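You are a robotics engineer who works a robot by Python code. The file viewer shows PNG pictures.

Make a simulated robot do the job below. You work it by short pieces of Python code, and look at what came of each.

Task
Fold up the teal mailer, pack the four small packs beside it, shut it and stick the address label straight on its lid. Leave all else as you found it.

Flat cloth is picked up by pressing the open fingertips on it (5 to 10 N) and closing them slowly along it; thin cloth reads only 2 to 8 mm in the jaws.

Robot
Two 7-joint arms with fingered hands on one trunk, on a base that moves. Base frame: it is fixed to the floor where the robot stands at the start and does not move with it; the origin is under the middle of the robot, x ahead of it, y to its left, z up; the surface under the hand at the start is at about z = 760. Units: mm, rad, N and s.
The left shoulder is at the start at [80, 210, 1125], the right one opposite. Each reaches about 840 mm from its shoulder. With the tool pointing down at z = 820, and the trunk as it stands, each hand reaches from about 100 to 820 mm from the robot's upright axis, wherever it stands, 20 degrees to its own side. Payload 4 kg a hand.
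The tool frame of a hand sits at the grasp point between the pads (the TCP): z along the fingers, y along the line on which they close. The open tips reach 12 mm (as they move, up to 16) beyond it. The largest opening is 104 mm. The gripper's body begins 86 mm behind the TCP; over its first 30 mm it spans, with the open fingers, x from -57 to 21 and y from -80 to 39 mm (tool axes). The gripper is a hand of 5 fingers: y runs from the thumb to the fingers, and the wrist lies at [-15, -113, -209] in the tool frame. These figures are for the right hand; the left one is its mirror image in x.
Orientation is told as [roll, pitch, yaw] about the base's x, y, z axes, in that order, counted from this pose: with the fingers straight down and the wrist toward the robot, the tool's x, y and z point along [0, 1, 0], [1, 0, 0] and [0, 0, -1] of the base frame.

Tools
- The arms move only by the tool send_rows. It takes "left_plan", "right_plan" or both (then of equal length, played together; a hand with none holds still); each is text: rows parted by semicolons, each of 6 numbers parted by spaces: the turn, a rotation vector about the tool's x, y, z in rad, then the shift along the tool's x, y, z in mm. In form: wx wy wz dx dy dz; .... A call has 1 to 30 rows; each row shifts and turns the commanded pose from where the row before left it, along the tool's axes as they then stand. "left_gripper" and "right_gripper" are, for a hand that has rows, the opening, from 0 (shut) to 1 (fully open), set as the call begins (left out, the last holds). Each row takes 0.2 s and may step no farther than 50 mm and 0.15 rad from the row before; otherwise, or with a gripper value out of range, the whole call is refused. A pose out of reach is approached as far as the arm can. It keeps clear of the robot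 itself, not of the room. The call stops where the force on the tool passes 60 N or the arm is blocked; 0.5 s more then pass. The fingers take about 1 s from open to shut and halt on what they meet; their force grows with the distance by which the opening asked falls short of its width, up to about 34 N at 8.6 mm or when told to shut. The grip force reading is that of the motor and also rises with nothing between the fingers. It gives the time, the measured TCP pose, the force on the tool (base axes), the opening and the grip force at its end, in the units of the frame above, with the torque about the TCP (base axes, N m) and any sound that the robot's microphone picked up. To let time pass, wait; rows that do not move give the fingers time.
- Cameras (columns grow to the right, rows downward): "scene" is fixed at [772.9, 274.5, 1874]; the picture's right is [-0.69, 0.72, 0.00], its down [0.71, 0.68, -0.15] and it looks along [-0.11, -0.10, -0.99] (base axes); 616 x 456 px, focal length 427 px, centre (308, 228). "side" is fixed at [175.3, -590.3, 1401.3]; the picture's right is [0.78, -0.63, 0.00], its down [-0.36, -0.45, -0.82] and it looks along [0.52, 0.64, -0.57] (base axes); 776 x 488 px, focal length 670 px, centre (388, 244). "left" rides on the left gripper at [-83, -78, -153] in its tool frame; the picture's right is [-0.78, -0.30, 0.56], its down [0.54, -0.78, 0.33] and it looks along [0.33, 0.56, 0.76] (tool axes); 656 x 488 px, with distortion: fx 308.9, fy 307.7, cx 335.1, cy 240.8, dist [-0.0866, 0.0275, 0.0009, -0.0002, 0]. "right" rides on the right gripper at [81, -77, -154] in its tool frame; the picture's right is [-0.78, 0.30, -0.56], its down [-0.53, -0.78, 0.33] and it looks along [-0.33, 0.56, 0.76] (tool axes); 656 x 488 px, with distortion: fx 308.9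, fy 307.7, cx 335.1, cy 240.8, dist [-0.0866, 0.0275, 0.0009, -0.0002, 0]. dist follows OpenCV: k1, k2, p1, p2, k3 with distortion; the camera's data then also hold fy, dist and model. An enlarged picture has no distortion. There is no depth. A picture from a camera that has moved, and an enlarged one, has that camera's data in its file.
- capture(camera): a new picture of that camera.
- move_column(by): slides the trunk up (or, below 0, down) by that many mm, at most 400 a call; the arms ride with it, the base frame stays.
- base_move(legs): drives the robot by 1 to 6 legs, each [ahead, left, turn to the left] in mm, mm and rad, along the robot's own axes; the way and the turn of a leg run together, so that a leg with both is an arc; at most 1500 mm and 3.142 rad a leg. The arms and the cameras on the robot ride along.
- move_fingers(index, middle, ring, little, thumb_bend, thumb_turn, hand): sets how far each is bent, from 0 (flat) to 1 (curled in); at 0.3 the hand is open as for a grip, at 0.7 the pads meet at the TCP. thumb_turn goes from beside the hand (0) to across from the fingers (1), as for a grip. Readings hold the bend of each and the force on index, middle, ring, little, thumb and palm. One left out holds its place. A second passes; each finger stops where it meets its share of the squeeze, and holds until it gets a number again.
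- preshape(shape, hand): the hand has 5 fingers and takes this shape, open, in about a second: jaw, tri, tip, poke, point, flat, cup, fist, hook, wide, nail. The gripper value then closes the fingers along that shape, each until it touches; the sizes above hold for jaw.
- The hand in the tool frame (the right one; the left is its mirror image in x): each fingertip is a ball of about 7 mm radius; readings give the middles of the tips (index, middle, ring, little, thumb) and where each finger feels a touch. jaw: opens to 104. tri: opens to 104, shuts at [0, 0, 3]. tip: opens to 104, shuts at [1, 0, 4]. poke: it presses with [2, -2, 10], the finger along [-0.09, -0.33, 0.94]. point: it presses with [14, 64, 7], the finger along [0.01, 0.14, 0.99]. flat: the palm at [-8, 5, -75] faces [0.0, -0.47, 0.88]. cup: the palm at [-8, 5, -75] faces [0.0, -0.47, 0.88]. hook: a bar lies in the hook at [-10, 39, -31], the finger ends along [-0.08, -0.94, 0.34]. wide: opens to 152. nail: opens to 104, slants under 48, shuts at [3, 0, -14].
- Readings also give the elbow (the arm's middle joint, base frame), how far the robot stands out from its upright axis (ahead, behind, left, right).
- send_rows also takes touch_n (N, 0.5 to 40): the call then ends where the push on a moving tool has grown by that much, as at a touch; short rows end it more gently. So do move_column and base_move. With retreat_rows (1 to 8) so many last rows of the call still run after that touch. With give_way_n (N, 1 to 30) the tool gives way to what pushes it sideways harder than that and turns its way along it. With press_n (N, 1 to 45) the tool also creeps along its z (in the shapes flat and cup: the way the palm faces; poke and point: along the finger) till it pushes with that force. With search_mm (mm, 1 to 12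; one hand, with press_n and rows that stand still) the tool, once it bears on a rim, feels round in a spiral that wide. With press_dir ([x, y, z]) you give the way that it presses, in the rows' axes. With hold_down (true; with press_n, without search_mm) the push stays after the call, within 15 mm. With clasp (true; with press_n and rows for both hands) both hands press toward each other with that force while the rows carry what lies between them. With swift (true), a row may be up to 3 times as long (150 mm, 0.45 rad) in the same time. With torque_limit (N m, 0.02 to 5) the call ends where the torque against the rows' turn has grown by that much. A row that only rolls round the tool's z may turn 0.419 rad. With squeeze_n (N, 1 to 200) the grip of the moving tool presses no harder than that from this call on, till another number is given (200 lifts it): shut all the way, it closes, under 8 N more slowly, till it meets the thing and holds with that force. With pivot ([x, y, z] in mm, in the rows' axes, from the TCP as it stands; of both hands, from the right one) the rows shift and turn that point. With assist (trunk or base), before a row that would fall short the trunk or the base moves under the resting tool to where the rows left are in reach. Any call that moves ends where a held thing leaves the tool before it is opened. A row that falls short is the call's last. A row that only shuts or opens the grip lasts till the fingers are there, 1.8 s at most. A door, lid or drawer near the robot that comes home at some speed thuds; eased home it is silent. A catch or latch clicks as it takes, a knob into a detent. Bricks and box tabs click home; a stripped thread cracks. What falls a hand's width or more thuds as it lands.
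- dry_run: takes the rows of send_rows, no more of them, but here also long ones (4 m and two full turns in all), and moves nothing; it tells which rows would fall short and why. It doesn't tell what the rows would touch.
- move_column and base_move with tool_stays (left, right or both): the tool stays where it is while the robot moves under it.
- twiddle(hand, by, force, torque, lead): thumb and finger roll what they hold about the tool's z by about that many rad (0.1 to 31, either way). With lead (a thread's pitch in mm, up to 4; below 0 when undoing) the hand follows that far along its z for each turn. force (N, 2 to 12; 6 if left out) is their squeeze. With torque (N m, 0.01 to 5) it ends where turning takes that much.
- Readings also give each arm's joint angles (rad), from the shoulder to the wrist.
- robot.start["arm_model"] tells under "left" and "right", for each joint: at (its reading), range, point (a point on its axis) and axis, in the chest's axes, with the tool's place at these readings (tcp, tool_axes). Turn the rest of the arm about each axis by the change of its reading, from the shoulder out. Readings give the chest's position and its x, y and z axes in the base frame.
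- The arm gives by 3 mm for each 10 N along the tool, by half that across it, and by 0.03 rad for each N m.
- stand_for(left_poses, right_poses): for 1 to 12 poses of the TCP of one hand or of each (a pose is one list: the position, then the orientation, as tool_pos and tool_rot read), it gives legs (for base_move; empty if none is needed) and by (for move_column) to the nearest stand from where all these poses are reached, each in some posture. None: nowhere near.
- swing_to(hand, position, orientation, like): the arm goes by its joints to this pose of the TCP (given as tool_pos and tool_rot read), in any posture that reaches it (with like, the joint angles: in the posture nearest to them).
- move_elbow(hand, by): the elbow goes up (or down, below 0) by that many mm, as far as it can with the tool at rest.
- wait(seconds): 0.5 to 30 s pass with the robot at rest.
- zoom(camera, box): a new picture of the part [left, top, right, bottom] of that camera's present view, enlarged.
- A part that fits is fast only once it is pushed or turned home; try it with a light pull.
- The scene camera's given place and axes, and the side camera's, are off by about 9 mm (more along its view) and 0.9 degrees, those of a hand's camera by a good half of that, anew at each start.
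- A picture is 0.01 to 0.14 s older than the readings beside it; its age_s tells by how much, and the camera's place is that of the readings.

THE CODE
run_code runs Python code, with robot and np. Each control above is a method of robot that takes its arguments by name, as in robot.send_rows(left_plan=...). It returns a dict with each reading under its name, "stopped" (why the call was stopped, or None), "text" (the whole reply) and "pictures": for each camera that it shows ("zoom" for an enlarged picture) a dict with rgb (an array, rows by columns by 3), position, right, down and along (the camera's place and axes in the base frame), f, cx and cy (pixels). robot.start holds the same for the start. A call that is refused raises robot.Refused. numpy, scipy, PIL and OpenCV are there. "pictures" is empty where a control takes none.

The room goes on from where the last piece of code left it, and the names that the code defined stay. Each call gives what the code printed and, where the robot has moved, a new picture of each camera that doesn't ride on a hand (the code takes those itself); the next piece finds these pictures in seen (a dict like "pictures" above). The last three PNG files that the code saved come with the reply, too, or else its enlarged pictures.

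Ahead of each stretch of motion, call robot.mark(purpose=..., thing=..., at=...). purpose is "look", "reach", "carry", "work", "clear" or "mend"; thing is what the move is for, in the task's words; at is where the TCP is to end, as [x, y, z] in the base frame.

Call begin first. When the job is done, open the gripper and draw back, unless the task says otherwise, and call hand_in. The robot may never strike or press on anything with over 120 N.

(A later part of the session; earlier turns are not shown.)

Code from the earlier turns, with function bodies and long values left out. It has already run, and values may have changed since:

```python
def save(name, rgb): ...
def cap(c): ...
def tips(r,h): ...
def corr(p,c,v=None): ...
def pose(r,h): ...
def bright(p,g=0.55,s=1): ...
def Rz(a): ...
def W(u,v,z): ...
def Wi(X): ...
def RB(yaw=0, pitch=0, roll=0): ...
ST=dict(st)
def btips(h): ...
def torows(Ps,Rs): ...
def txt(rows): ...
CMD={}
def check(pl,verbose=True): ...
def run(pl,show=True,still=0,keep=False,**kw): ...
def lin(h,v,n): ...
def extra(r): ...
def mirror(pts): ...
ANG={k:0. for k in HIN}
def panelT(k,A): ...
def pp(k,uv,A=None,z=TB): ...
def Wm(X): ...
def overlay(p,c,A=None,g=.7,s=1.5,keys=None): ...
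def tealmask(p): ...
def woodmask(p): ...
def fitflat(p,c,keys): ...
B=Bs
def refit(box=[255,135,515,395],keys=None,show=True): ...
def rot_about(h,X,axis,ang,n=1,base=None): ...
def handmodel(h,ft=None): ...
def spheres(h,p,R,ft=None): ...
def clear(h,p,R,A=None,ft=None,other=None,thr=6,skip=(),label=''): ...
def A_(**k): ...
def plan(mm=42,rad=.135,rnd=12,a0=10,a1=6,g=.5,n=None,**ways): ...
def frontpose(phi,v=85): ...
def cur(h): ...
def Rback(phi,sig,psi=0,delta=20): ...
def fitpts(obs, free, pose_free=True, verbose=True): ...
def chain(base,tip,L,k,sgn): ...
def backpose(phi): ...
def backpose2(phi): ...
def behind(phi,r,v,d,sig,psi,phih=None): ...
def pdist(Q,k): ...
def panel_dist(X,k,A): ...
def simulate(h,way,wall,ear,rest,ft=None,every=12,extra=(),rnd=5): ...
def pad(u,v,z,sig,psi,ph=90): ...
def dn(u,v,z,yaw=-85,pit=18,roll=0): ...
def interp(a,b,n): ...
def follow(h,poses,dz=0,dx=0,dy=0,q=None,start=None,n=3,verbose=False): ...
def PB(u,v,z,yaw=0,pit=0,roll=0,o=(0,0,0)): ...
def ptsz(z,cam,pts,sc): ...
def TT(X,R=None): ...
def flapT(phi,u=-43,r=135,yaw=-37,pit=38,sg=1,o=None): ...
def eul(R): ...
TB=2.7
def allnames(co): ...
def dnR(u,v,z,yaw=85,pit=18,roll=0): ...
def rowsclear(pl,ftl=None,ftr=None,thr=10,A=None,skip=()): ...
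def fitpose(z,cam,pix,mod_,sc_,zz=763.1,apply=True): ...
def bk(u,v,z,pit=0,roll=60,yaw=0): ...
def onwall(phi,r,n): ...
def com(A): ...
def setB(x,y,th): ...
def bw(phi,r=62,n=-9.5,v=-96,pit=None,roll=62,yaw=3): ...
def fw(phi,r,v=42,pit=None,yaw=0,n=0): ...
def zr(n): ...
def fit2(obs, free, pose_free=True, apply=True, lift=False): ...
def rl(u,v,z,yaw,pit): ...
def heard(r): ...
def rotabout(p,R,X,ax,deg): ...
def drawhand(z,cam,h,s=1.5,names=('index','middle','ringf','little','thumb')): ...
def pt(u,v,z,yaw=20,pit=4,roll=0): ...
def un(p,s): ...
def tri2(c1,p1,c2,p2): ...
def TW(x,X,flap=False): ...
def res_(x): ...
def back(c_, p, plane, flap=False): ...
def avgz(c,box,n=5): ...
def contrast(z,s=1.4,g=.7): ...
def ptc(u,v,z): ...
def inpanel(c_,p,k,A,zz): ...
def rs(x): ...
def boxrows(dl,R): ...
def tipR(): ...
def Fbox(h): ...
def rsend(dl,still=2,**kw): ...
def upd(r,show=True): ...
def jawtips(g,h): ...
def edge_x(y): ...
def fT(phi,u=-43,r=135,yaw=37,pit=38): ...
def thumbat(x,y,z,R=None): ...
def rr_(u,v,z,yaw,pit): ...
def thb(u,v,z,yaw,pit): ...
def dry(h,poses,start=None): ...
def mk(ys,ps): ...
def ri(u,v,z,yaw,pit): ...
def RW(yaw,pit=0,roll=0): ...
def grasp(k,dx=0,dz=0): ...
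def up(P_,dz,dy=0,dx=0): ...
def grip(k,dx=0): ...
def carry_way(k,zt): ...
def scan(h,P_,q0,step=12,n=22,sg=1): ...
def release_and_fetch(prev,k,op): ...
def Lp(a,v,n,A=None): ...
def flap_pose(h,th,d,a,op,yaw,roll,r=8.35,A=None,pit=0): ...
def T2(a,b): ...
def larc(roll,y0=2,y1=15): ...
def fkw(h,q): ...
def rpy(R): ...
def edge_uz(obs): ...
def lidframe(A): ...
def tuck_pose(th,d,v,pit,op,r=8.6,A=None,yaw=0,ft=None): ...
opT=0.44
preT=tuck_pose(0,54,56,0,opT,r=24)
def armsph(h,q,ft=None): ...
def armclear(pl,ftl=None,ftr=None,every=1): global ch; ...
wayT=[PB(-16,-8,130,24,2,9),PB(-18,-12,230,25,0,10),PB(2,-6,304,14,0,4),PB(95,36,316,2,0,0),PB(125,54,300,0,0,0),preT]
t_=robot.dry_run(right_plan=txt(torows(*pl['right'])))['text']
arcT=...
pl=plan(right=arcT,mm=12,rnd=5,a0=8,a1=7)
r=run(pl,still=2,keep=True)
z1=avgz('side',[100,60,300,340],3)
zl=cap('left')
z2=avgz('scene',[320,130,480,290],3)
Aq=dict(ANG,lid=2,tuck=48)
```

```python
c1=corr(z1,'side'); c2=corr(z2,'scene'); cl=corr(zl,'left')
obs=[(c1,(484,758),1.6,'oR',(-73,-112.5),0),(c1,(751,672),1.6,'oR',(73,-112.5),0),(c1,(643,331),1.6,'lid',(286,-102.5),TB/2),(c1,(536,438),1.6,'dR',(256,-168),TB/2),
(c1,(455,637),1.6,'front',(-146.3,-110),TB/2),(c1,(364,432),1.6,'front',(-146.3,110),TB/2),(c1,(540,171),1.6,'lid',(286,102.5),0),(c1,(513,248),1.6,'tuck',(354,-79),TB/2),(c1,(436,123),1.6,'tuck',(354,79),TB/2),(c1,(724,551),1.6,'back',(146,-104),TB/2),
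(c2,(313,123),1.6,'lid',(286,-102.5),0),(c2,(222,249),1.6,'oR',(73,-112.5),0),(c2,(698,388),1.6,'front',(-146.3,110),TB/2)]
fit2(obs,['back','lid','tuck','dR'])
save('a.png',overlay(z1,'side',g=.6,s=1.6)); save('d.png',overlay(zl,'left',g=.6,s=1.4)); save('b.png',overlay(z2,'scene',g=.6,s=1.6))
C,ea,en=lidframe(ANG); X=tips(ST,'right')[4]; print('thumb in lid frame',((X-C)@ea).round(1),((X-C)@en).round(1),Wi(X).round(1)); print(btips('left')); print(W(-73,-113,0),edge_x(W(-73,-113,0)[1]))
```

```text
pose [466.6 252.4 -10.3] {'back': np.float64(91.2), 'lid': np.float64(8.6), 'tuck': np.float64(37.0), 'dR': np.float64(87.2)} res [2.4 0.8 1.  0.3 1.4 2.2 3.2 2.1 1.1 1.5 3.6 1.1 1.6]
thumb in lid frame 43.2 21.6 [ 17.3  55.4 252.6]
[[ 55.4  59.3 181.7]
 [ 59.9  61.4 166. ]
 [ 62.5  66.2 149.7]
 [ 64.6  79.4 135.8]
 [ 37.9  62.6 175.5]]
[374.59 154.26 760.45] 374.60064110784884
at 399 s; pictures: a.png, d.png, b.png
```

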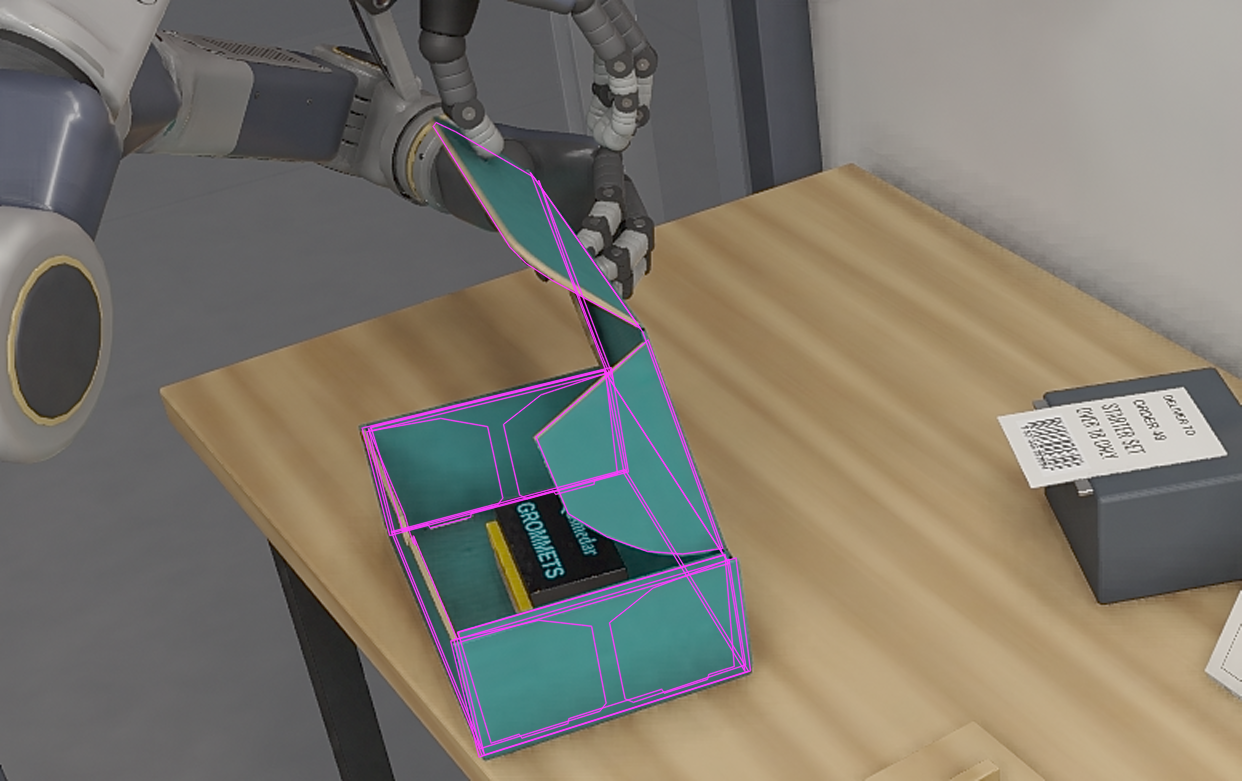

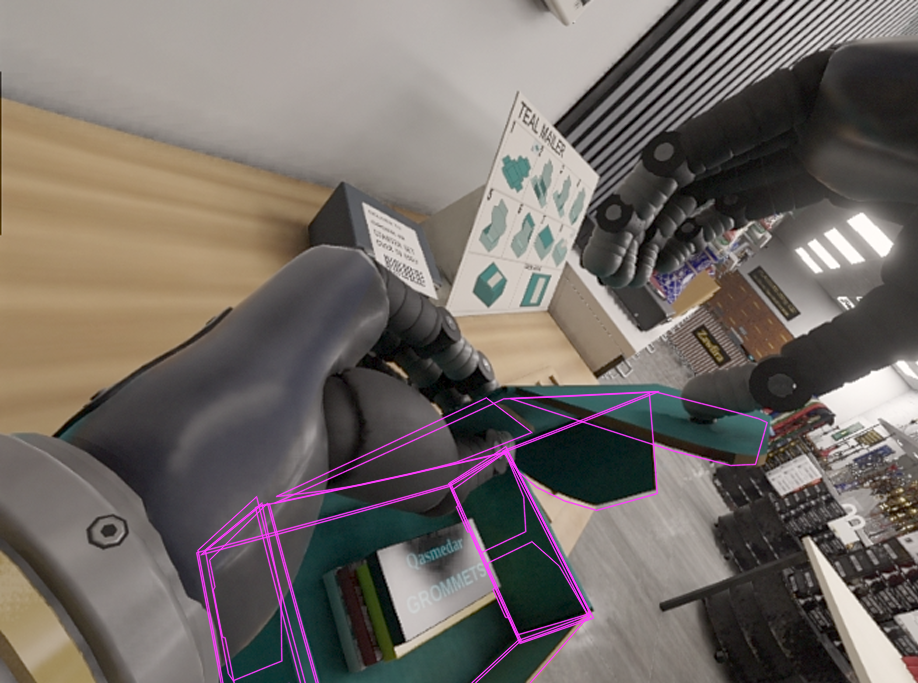

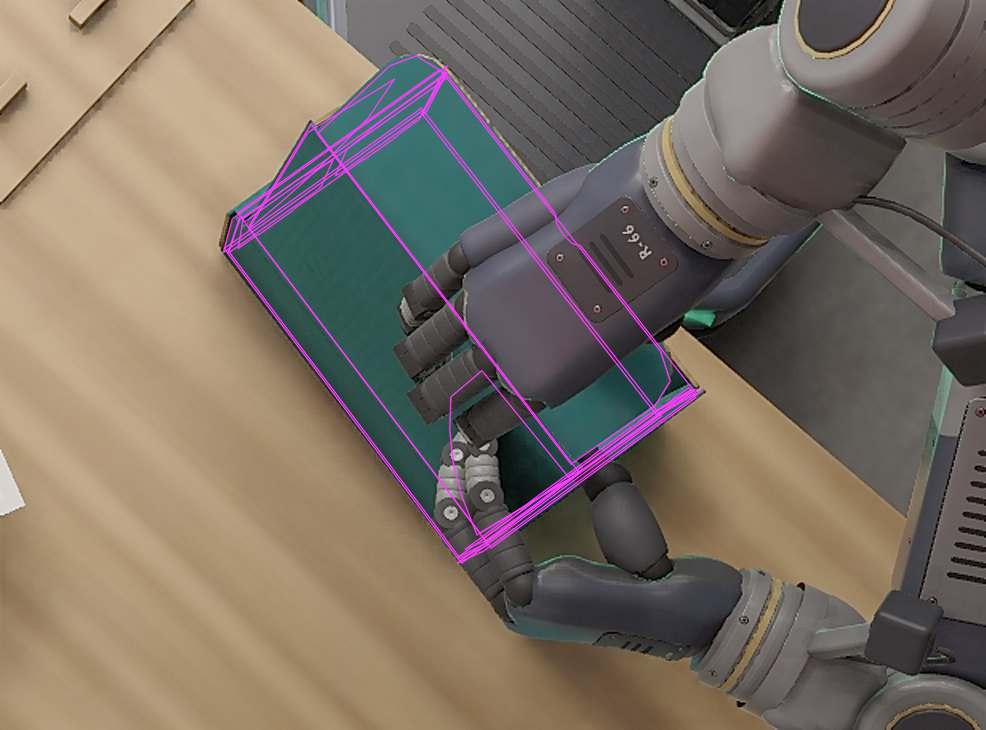

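```python
arcT=[tuck_pose(th,d,v,pit,opT,r=rr,A=dict(ANG,lid=l)) for th,d,v,pit,rr,l in ((52,49,52,1,6,8.5),(66,49,44,2,6,8),(80,49,33,2,6,7.5),(92,48,22,0,6,7),(102,48,14,-4,6,7))]
pl=plan(right=arcT,mm=13,rnd=5,a0=8,a1=7); rowsclear(pl,A=dict(ANG,lid=7),thr=8,skip=('tuck',)); armclear(pl)
t_=robot.dry_run(right_plan=txt(torows(*pl['right'])))['text']; print(t_[:80])
robot.mark(purpose='work',thing="front tuck of the mailer's lid",at=[float(x) for x in arcT[-1][0]])
r=run(pl,still=2,keep=True); heard(r); print(Fbox('right').round(1),Fbox('left').round(1),btips('right'))
z1=avgz('side',[100,60,300,340],3); zl=cap('left'); z2=avgz('scene',[320,130,480,290],3); Aq=dict(ANG,lid=7,tuck=102)
save('a.png',overlay(z1,'side',Aq,g=.6,s=1.6)); save('d.png',overlay(zl,'left',Aq,g=.6,s=1.4)); save('b.png',overlay(z2,'scene',Aq,g=.6,s=1.6))
```

```text
0 r [ 45.  53. 255.] hands 50 (index_tip-index) {}
1 r [ 40.  52. 246.] hands 42 (index_tip-index) {}
2 r [ 35.  47. 237.] hands 35 (index_tip-index) {}
3 r [ 33.  39. 229.] hands 30 (index_tip-index) {}
4 r [ 32.  31. 220.] hands 28 (index_tip-index_tip) {'index_tip/lid': 4, 'middle_tip/lid': 4, 'ringf_tip/lid': 7}
5 r [ 33.  23. 212.] hands 27 (index_tip-index_tip) {'index/lid': 8, 'index_tip/lid': 4, 'middle_tip/lid': 4, 'ringf_tip/lid': 6}
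6 r [ 34.  17. 205.] hands 27 (index_tip-index_tip) {'index/lid': 7, 'index_tip/lid': 3, 'middle_tip/lid': 3, 'ringf_tip/lid': 5}
7 r [ 35.  14. 201.] hands 28 (index_tip-index_tip) {'index/lid': 7, 'index_tip/lid': 3, 'middle/lid': 8, 'middle_tip/lid': 3, 'ringf_tip/lid': 5}
0:47 index-index_tip | 1:39 index-index_tip | 2:32 index-index_tip | 3:27 index-index_tip | 4:25 index-index_tip | 5:24 index_tip-index_tip | 6:25 index_tip-index_tip | 7:26 index_tip-index_tip
every row is in reach
right fingertips at the last pose, as now bent (base frame
t 401.5 stopped: None
  * left_mean force [-0.91, -1.2, -0.94]
  * left_touch [[-6.1, 1.6, 4.3], [11.8, 3.1, 3.9], [28.5, 4.3, 0.9], [43.1, 2.5, -11.0], [0.0, -7.6, 2.7]]
  * right_mean force [1.1, 1.81, 2.83]
  * right_touch [[5.4, 21.3, 4.7], [-11.3, 21.4, 4.6], [-27.6, 21.0, 2.7], [-43.2, 19.0, -11.4], [-1.1, -25.8, 8.7]]
  * right joints allow a turn about the tool's z of [1.571, -2.793]
  left tcp [532.2 303.8 938.3] box [ 55.4  62.2 177.8] rpy [-81.9  -0.1 -20.9] F(box) [-1.8 -1.1 -0.5] w 5.7 ff [7.5, 5.2, 1.4, 1.4, 17.3, 0.0] 
      q [-0.01  0.65  1.06  0.68  0.67 -1.84 -0.6 ] elbow [281.9, 362.3, 1072.6]
  right tcp [503.7 260.8 963.2] box [ 35.1  14.8 202.7] rpy [  0.2   4.1 -10. ] F(box) [2.4 1.7 1.5] w 40.4 ff [1.4, 1.6, 0.9, 0.6, 3.0, 0.1] 
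      q [-0.94  0.58  0.22  1.38 -0.56 -1.55  0.81] elbow [197.0, 83.5, 1056.2]
[0.8 2.  2.8] [-0.7 -1.3 -0.9] [[ 60.6  20.8 196.6]
 [ 61.4   3.1 196.3]
 [ 61.7 -12.9 199.7]
 [ 60.  -28.4 212.7]
 [  6.6  15.8 201.4]]
at 401 s; pictures: scene, side, a.png, d.png, b.png
```

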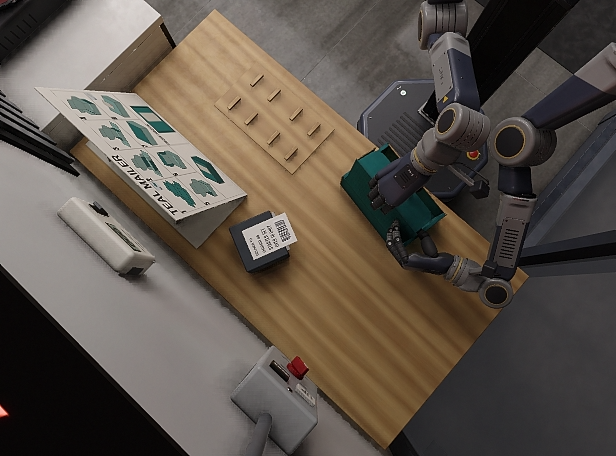

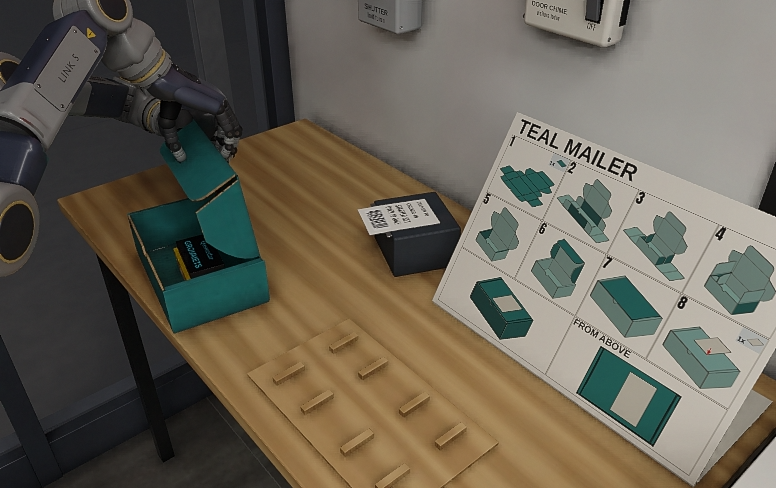

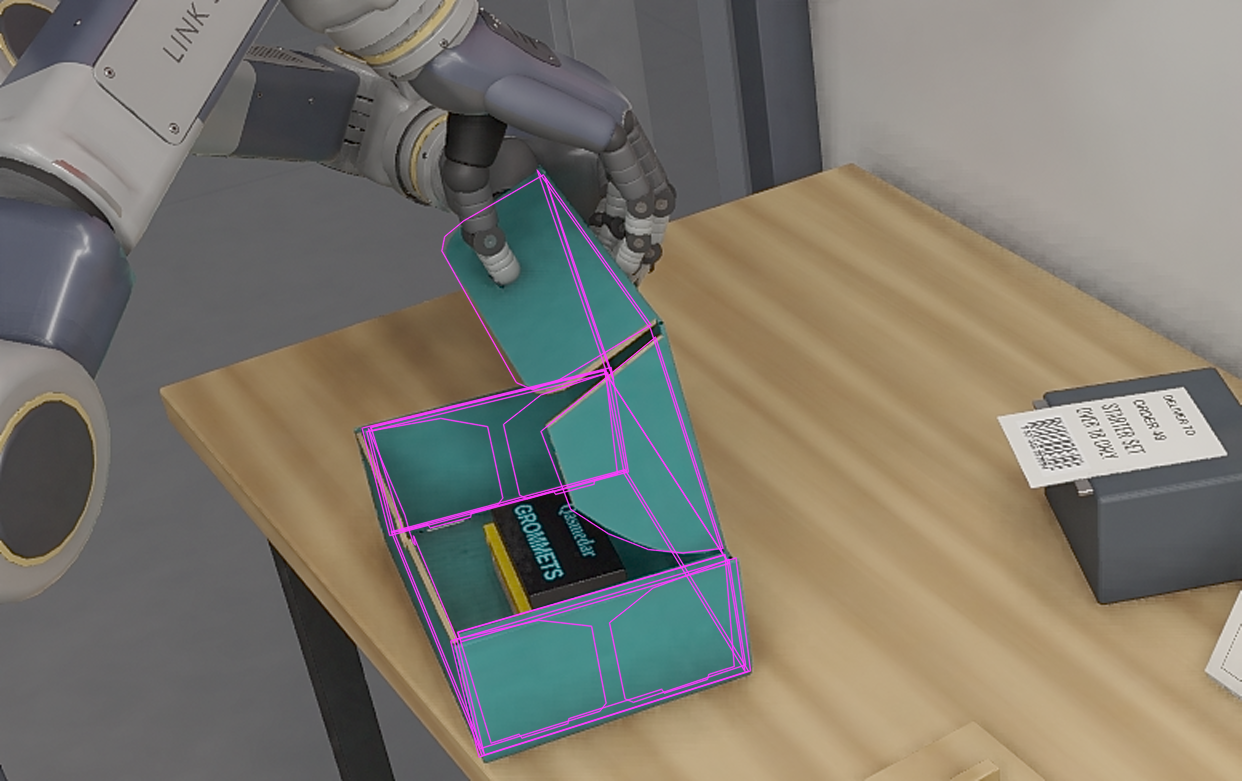

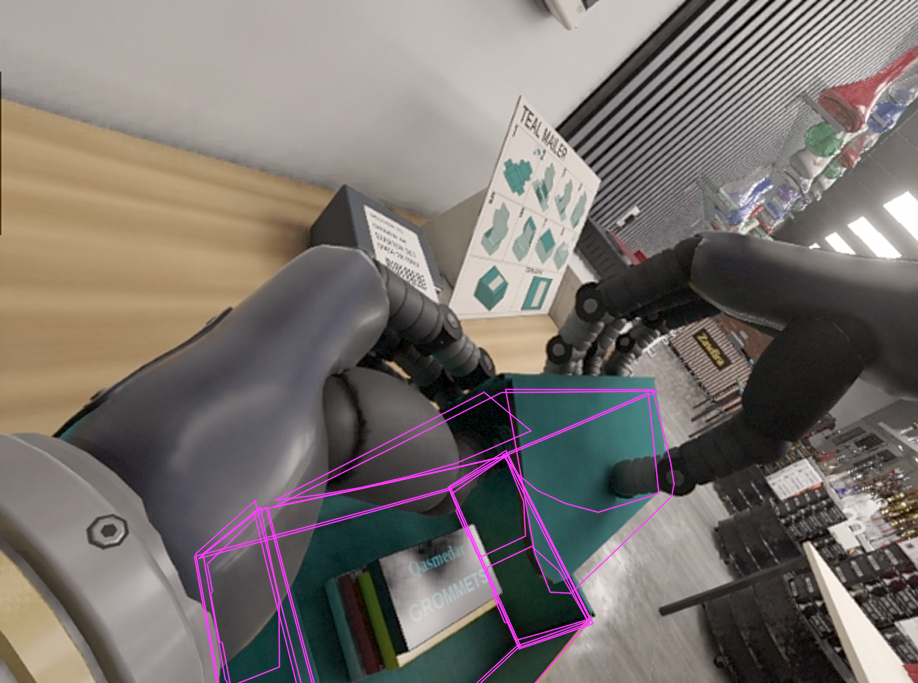

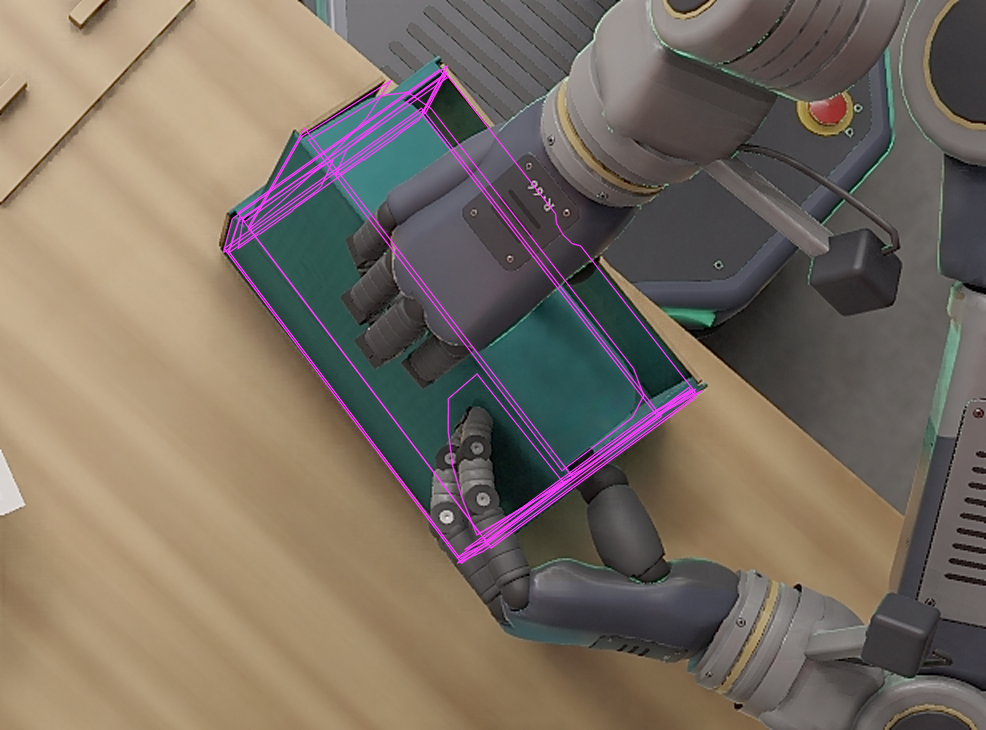

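```python
wayL=[PB(50,68,175,-11,0,-80),PB(45,86,170,-12,0,-76),PB(42,112,162,-10,0,-70),PB(44,146,150,-8,0,-62)]
keepR=CMD.get('right'); CMD.pop('left',None)
pl=plan(left=wayL,mm=20,rnd=10,a0=4,a1=10,g=.4); print(len(pl['left'][0]))
rowsclear(pl,ftl=jawtips(.48,'left'),A=dict(ANG,lid=6,tuck=102,dL=88),thr=8)
t_=robot.dry_run(left_plan=txt(torows(*pl['left'])))['text']; print(t_[:80])
if t_.startswith('every row'):
    robot.mark(purpose='clear',thing='left dust flap of the mailer',at=[float(x) for x in wayL[-1][0]])
    r=run(pl,left_gripper=0.48); heard(r); print(btips('right'))
    z1=avgz('side',[100,60,300,340],4); zl=cap('left'); z2=avgz('scene',[320,130,480,290],4)
    save('a.png',bright(z1,.6,1.6)); save('d.png',bright(zl,.6,1.6)); save('b.png',bright(z2,.6,1.6))
```

```text
8
0 l [ 55.  62. 178.] hands 26 (index_tip-index) {'thumb/dL': -9}
1 l [ 53.  66. 176.] hands 28 (index_tip-index) {'thumb/dL': -11}
2 l [ 49.  72. 174.] hands 33 (index_tip-index) {'thumb/dL': -9}
3 l [ 45.  87. 170.] hands 47 (index_tip-index_tip) {'thumb/dL': -6, 'thumb_tip/dL': 3}
4 l [ 43. 105. 164.] hands 65 (index_tip-index_tip) {'index_tip/lid': 6, 'middle_tip/lid': 5, 'ringf_tip/lid': 7, 'middle_tip/dL': 6, 'ringf_tip/dL': 7, 'thumb/dL': 3, 'thumb_tip/dL': -5}
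5 l [ 43. 123. 158.] hands 84 (index_tip-index_tip) {}
6 l [ 43. 137. 153.] hands 99 (index_tip-index_tip) {}
7 l [ 44. 146. 150.] hands 109 (index_tip-index_tip) {}
every row is in reach
left fingertips at the last pose, as now bent (base frame)
t 404.0 stopped: None
  * right_touch [None, None, None, None, [0.2, -28.2, 8.5]]
  * left joints allow a turn about the tool's z of [0.524, -2.269]
  left tcp [535.  386.3 911.4] box [ 43.5 143.9 150.9] rpy [-61.9   0.5 -18.6] F(box) [-0.8 -0.2  0. ] w 50.6 ff [0.0, 0.1, 0.0, 0.0, 0.0, 0.0] 
      q [ 0.15  0.67  0.92  0.78  0.53 -1.8  -0.74] elbow [286.0, 391.6, 1070.4]
  right tcp [502.5 261.1 962.9] box [ 33.8  14.9 202.4] rpy [  0.2   4.2 -10.1] F(box) [-0.9  1.4  3.7] w 45.1 ff [0.0, 0.1, 0.0, 0.1, 3.4, 0.1] 
      q [-0.94  0.58  0.22  1.38 -0.56 -1.56  0.81] elbow [197.0, 83.5, 1056.2]
[[ 64.1  20.6 196.1]
 [ 63.5   4.6 196.2]
 [ 64.4 -12.7 198.9]
 [ 67.8 -27.6 211.5]
 [  3.1  15.  201.5]]
at 404 s; pictures: scene, side, a.png, d.png, b.png
```

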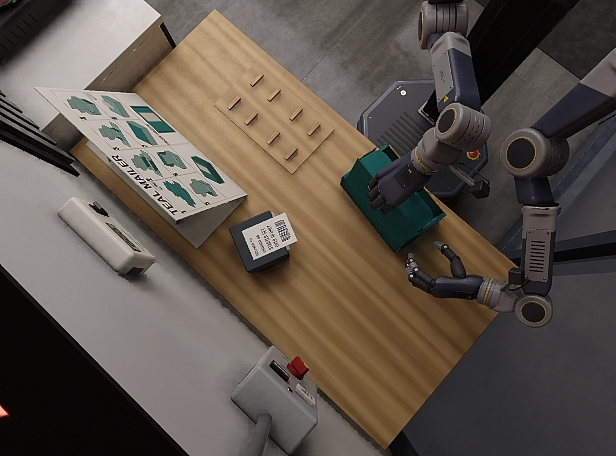

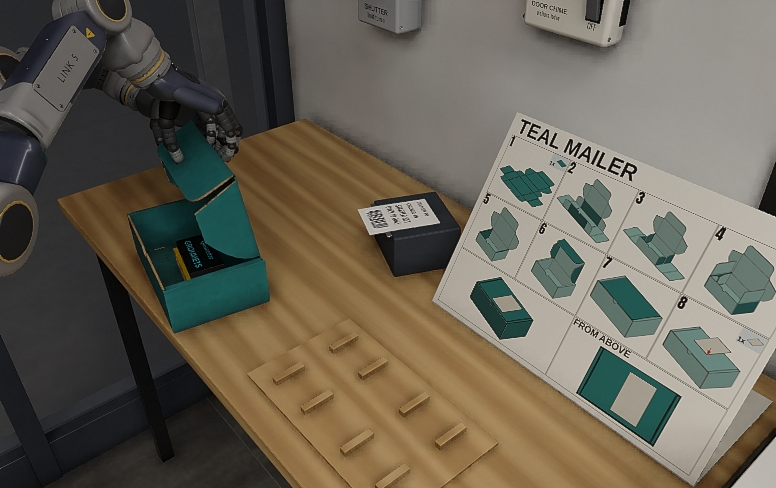

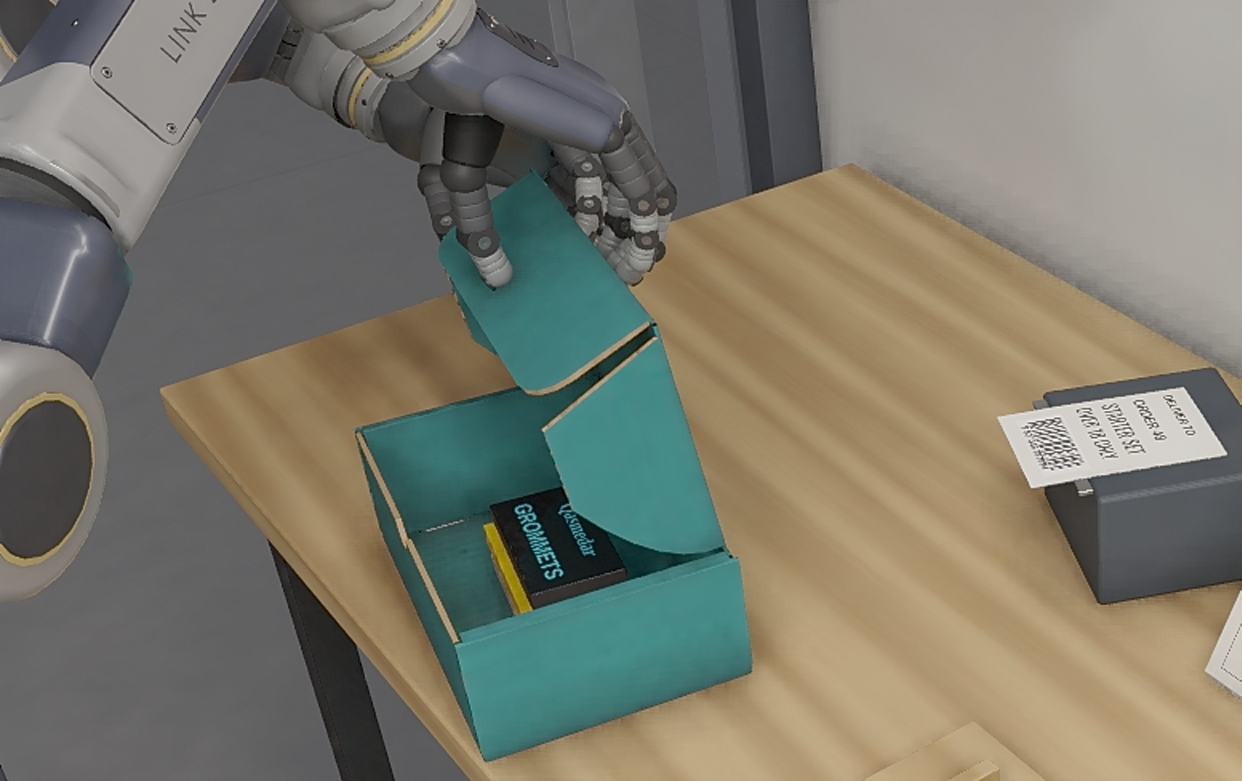

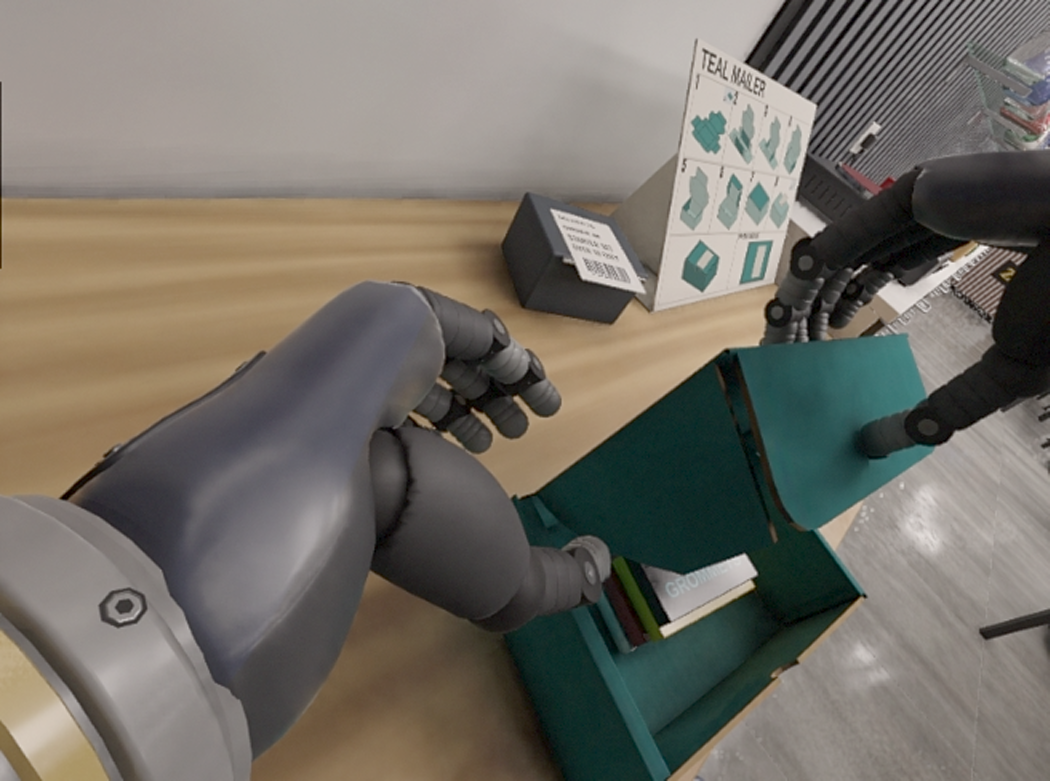

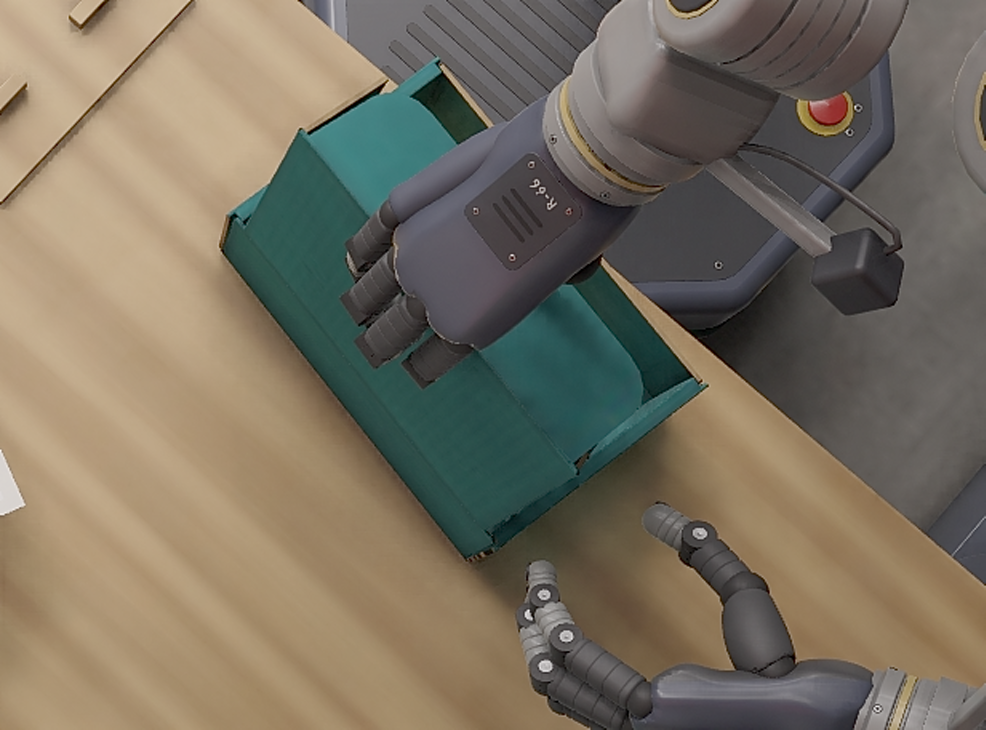

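```python
c1=corr(z1,'side'); c2=corr(z2,'scene'); cl=corr(zl,'left')
ANG.update(lid=8,tuck=102,dL=92)
obs=[(c1,(484,760),1.6,'oR',(-73,-112.5),0),(c1,(751,672),1.6,'oR',(73,-112.5),0),(c1,(654,326),1.6,'lid',(286,-102.5),TB/2),(c1,(545,430),1.6,'dR',(256,-168),TB/2),
(c1,(457,640),1.6,'front',(-146.3,-110),TB/2),(c1,(361,435),1.6,'front',(-146.3,110),TB/2),(c1,(535,171),1.6,'lid',(286,102.5),0),(c1,(724,551),1.6,'back',(146,-104),TB/2),(c1,(520,387),1.6,'tuck',(354,-79),0),(c1,(441,253),1.6,'tuck',(354,79),0),
(c2,(302,131),1.6,'lid',(286,-102.5),0),(c2,(576,474),1.6,'lid',(286,102.5),0),(c2,(222,249),1.6,'oR',(73,-112.5),0),(c2,(701,383),1.6,'front',(-146.3,110),TB/2),(c2,(441,64),1.6,'front',(-146.3,-110),TB/2),(c2,(250,221),1.6,'back',(146,-104),0),(c2,(492,535),1.6,'back',(146,104),0),(c2,(385,80),1.6,'dR',(256,-168),TB/2),
(cl,(774,540),1.6,'dL',(256,168),TB/2),(cl,(688,574),1.6,'dL',(208.5,168),0),(cl,(724,352),1.6,'lid',(286,102.5),0)]
fit2(obs,['back','lid','tuck','dR','dL','front'])
save('a.png',overlay(z1,'side',g=.6,s=1.6)); save('d.png',overlay(zl,'left',g=.6,s=1.6)); save('b.png',overlay(z2,'scene',g=.6,s=1.6))
C,ea,en=lidframe(ANG); X=tips(ST,'right'); print('tips in lid frame',np.c_[(X-C)@ea,(X-C)@en].round(1)); print(W(-73,-113,0),edge_x(W(-73,-113,0)[1]))
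```

```text
pose [464.7 252.2  -9.1] {'back': np.float64(92.6), 'lid': np.float64(4.4), 'tuck': np.float64(107.5), 'dR': np.float64(87.2), 'dL': np.float64(107.2), 'front': np.float64(90.5)} res [1.5 0.5 0.4 1.3 0.7 2.  1.7 1.8 0.7 1.4 1.9 2.  1.1 0.6 1.9 4.1 3.1 1.9 2.5 1.5 1.6]
tips in lid frame [[-20.3 -13.1]
 [-20.1 -12.1]
 [-17.5 -13. ]
 [ -5.4 -17.6]
 [ -7.5  46.9]]
[374.7  152.22 760.45] 374.65797636613695
at 404 s; pictures: a.png, d.png, b.png
```

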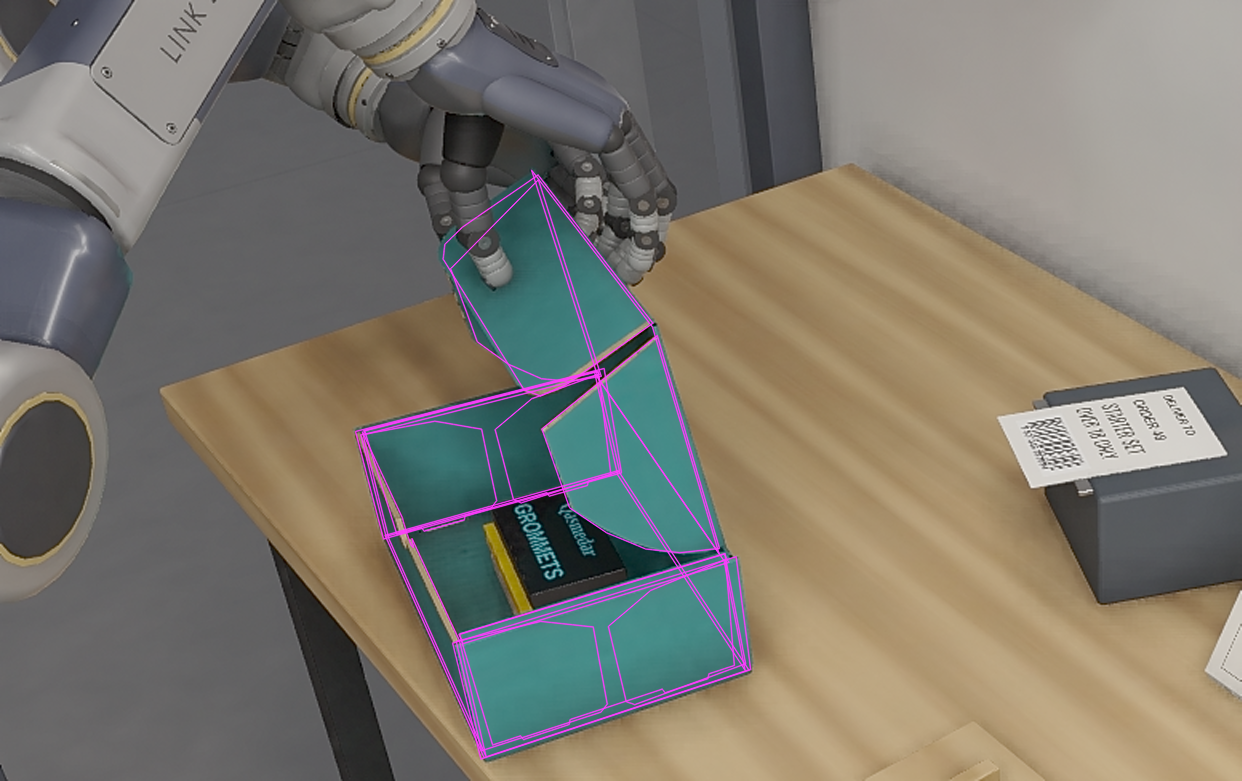

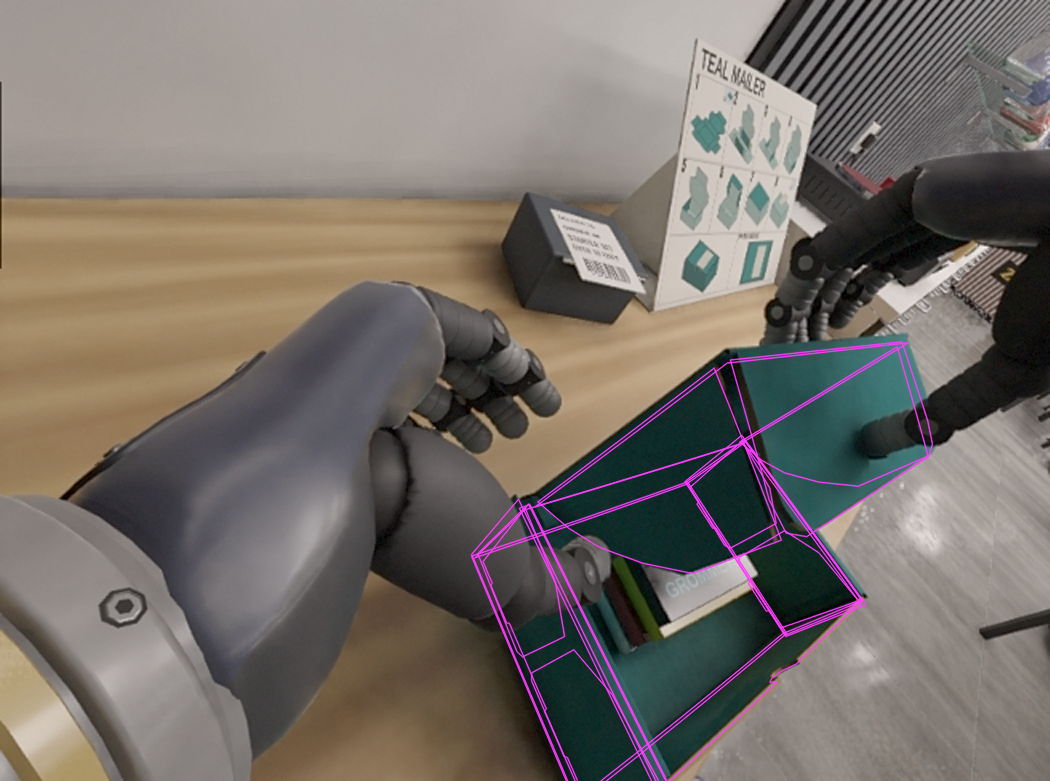

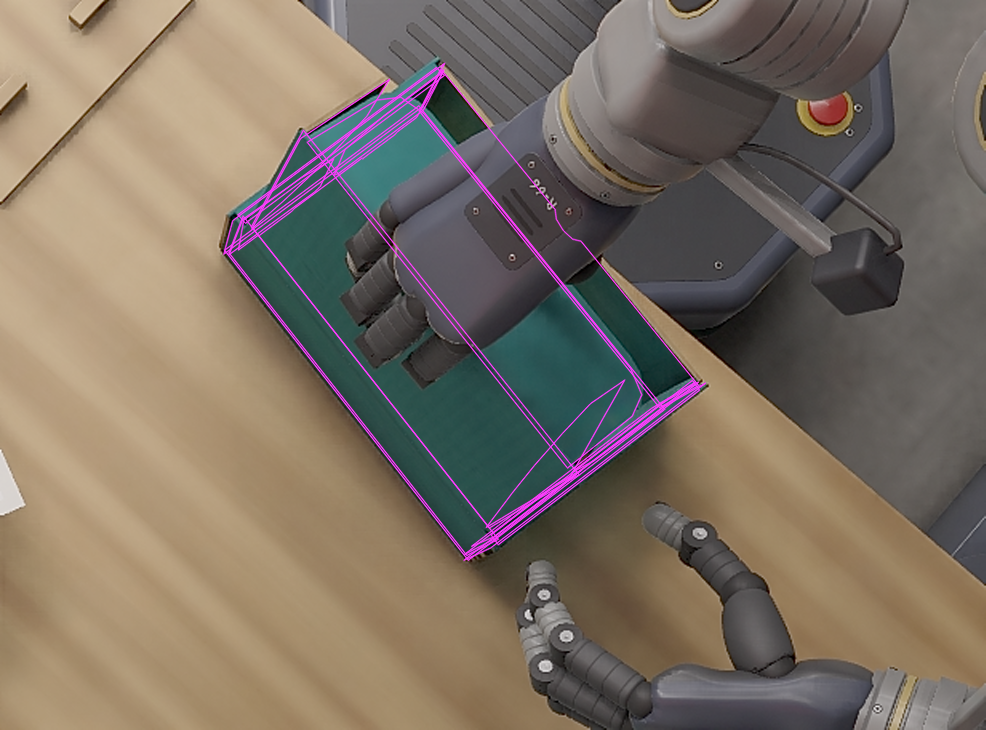

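```python
def corner_pose(phi,th,pit,v,ft=None,yaw=0,rt=7.3,rf=8.0,back=None,verbose=False):
    # phi: absolute tilt of the lid from the vertical
    bk=ANG['back'] if back is None else back
    A=dict(ANG,back=bk,lid=phi-(bk-90)); C,ea,en=lidframe(A); t=np.radians(th); ev_=Rz(B.th)@np.array([0,1,0.])
    ft=np.array(ST['right_fingertips'] if ft is None else ft,float); R=RB(yaw,pit,0); T=R@ft[4]; Fs=ft[:3]@R.T; F=Fs[np.argmax(Fs@en)]
    o=np.sin(t)*ea-np.cos(t)*en; td=np.cos(t)*ea+np.sin(t)*en
    p=np.linalg.solve(np.array([o,en,ev_]),np.array([rt+o@(C-T),-rf+en@(C-F),v+ev_@C]))
    if verbose: print('phi',phi,'th',th,'pit',pit,'d %.1f b %.1f'%((p+T-C)@td,-(p+F-C)@ea),'tcp',Wi(p).round(1),'thumb',Wi(p+T).round(1),'tuck tip',Wi(C+68*td+1.35*o).round(1))
    return (p,R)
cl1=[corner_pose(*s,verbose=True) for s in ((14,109,-5,14),(24,110,-2,11),(34,110,5,8))]
cl2=[corner_pose(*s,verbose=True) for s in ((44,111,14,5),(54,112,23,2),(60,112,28,0),(66,112,30,0),(72,110,28,0))]
restL=[PB(20,200,165,-15,0,-40),(np.array([440,520,935.]),RW(-35,0,-10))]
pl=plan(right=cl1,left=restL,mm=42,rnd=15,a0=6,a1=6,n=8); armclear(pl); check(pl); rowsclear({'left':pl['left']},thr=25)
CMDs=dict(CMD); print({k:Wi(v[0]).round(1) for k,v in CMD.items()})
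```

```text
phi 14 th 109 pit -5 d 49.3 b 29.7 tcp [ 19.6  14.  191.4] thumb [-11.1  14.1 190.9] tuck tip [-23.5   0.  175.7]
phi 24 th 110 pit -2 d 46.4 b 36.3 tcp [  3.4  11.  178.8] thumb [-27.3  11.1 176.7] tuck tip [-38.7   0.  157.4]
phi 34 th 110 pit 5 d 44.8 b 38.5 tcp [-12.2   8.  165.7] thumb [-42.4   8.1 159.9] tuck tip [-51.3  -0.  137.6]
phi 44 th 111 pit 14 d 44.4 b 40.1 tcp [-25.6   5.  149.8] thumb [-54.5   5.1 139.3] tuck tip [-59.1   0.  115.4]
phi 54 th 112 pit 23 d 44.0 b 41.6 tcp [-36.   2. 132.] thumb [-62.9   2.1 117.1] tuck tip [-62.9  -0.   92.4]
phi 60 th 112 pit 28 d 43.4 b 42.3 tcp [-40.9  -0.  121. ] thumb [-66.4   0.1 103.8] tuck tip [-64.    0.   78.6]
phi 66 th 112 pit 30 d 40.8 b 44.8 tcp [-43.6  -0.  110.3] thumb [-68.5   0.1  92.2] tuck tip [-63.5  -0.   64.8]
phi 72 th 110 pit 28 d 34.6 b 47.7 tcp [-45.6   0.  101.4] thumb [-71.1   0.1  84.2] tuck tip [-64.   0.  51.]
0:93 elbow-wrist | 1:94 elbow-wrist | 2:93 elbow-wrist | 3:92 fore-cam | 4:88 fore-cam | 5:84 fore-cam | 6:86 fore-cam | 7:92 upper-wrist | 8:94 upper-wrist | 9:95 upper-wrist | 10:95 upper-wrist | 11:96 upper-wrist
right 11 rows; max err 0.0 0.0 elbow ymax 87.0 wrist ymax 268.0 elbow zmin 1028.0 q end [-1.1   0.37  0.18  1.47 -0.7  -1.45  1.02]
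left 11 rows; max err 0.0 0.0 elbow ymax 413.0 wrist ymax 629.0 elbow zmin 1028.0 q end [ 0.42  0.37  0.42  1.54  0.55 -1.89 -1.19]
every row is in reach
left fingertips at the last pose, as now bent (base frame): [[462.0, 498.0, 931.0], [472.0, 511.0, 928.0], [482.0, 525.0, 929.0], [493.0, 537.0, 940.0], [412.0, 540.0, 931.0]]
right fingertips at the last pose, as now bent (base frame): [[484.0, 262.0, 925.0], [482.0, 246.0, 925.0], [479.0, 229.0, 928.0], [478.0, 215.0, 941.0], [423.0, 266.0, 921.0]]
0 l [ 48. 144. 151.] hands 106 (index_tip-index_tip) {}
1 l [ 46. 148. 152.] hands 109 (index_tip-index_tip) {}
2 l [ 42. 156. 154.] hands 116 (index_tip-index_tip) {}
3 l [ 33. 173. 158.] hands 121 (cam-cam) {}
4 l [ 24. 192. 163.] hands 118 (cam-cam) {}
5 l [  9. 208. 166.] hands 117 (cam-cam) {}
6 l [-11. 222. 168.] hands 121 (cam-cam) {}
7 l [-31. 236. 171.] hands 128 (cam-cam) {}
8 l [-47. 247. 172.] hands 138 (cam-cam) {}
9 l [-57. 254. 173.] hands 145 (cam-cam) {}
10 l [-63. 258. 174.] hands 150 (cam-cam) {}
11 l [-67. 260. 175.] hands 153 (cam-cam) {}
{'right': array([ 36.7,  13.8, 201.3])}
at 404 s; pictures: scene, side
```

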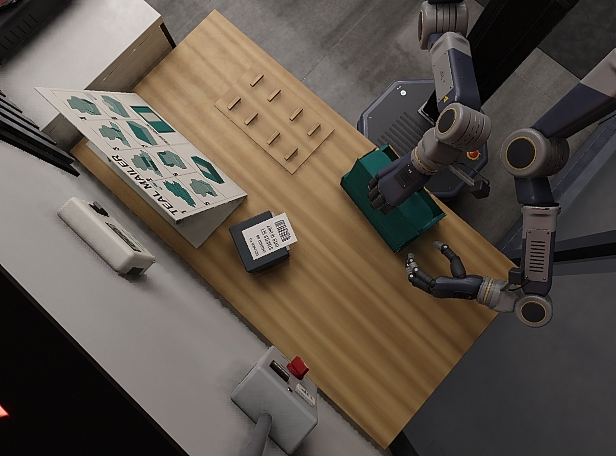

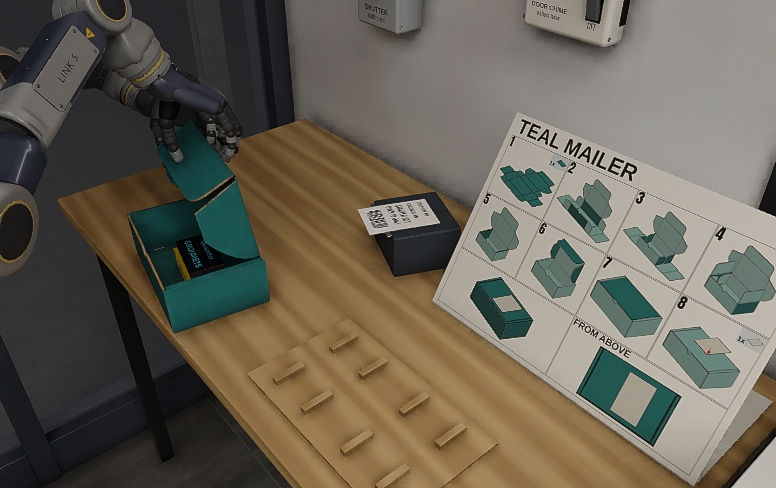

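```python
pl=plan(right=cl1+cl2,mm=14,rnd=5); armclear(pl)
cl2b=[corner_pose(*s,yaw=y) for s,y in (((44,111,13,0),2),((54,112,20,-6),4),((60,112,24,-10),5),((66,112,26,-12),5),((72,110,25,-12),5))]
pl=plan(right=cl1+cl2b,mm=14,rnd=5); armclear(pl); check(pl)
```

```text
0:92 elbow-wrist | 1:84 elbow-wrist | 2:73 elbow-cam | 3:54 elbow-cam | 4:31 elbow-cam | 5:7 elbow-cam | 6:-10 elbow-cam | 7:-15 elbow-cam | 8:-4 elbow-cam | 9:10 elbow-cam | 10:22 elbow-cam | 11:26 elbow-cam
0:92 elbow-wrist | 1:84 elbow-wrist | 2:73 elbow-cam | 3:55 elbow-cam | 4:31 elbow-cam | 5:9 elbow-cam | 6:-6 elbow-cam | 7:-11 elbow-cam | 8:-3 elbow-cam | 9:11 elbow-cam | 10:23 elbow-cam | 11:28 elbow-cam
right 11 rows; max err 0.0 0.0 elbow ymax 87.0 wrist ymax 267.0 elbow zmin 1014.0 q end [-1.16  0.09 -0.02  1.38 -1.09 -1.24  1.51]
every row is in reach
right fingertips at the last pose, as now bent (base frame): [[447.0, 250.0, 872.0], [446.0, 234.0, 872.0], [444.0, 217.0, 875.0], [439.0, 203.0, 888.0], [391.0, 248.0, 847.0]]
at 404 s; pictures: scene, side
```

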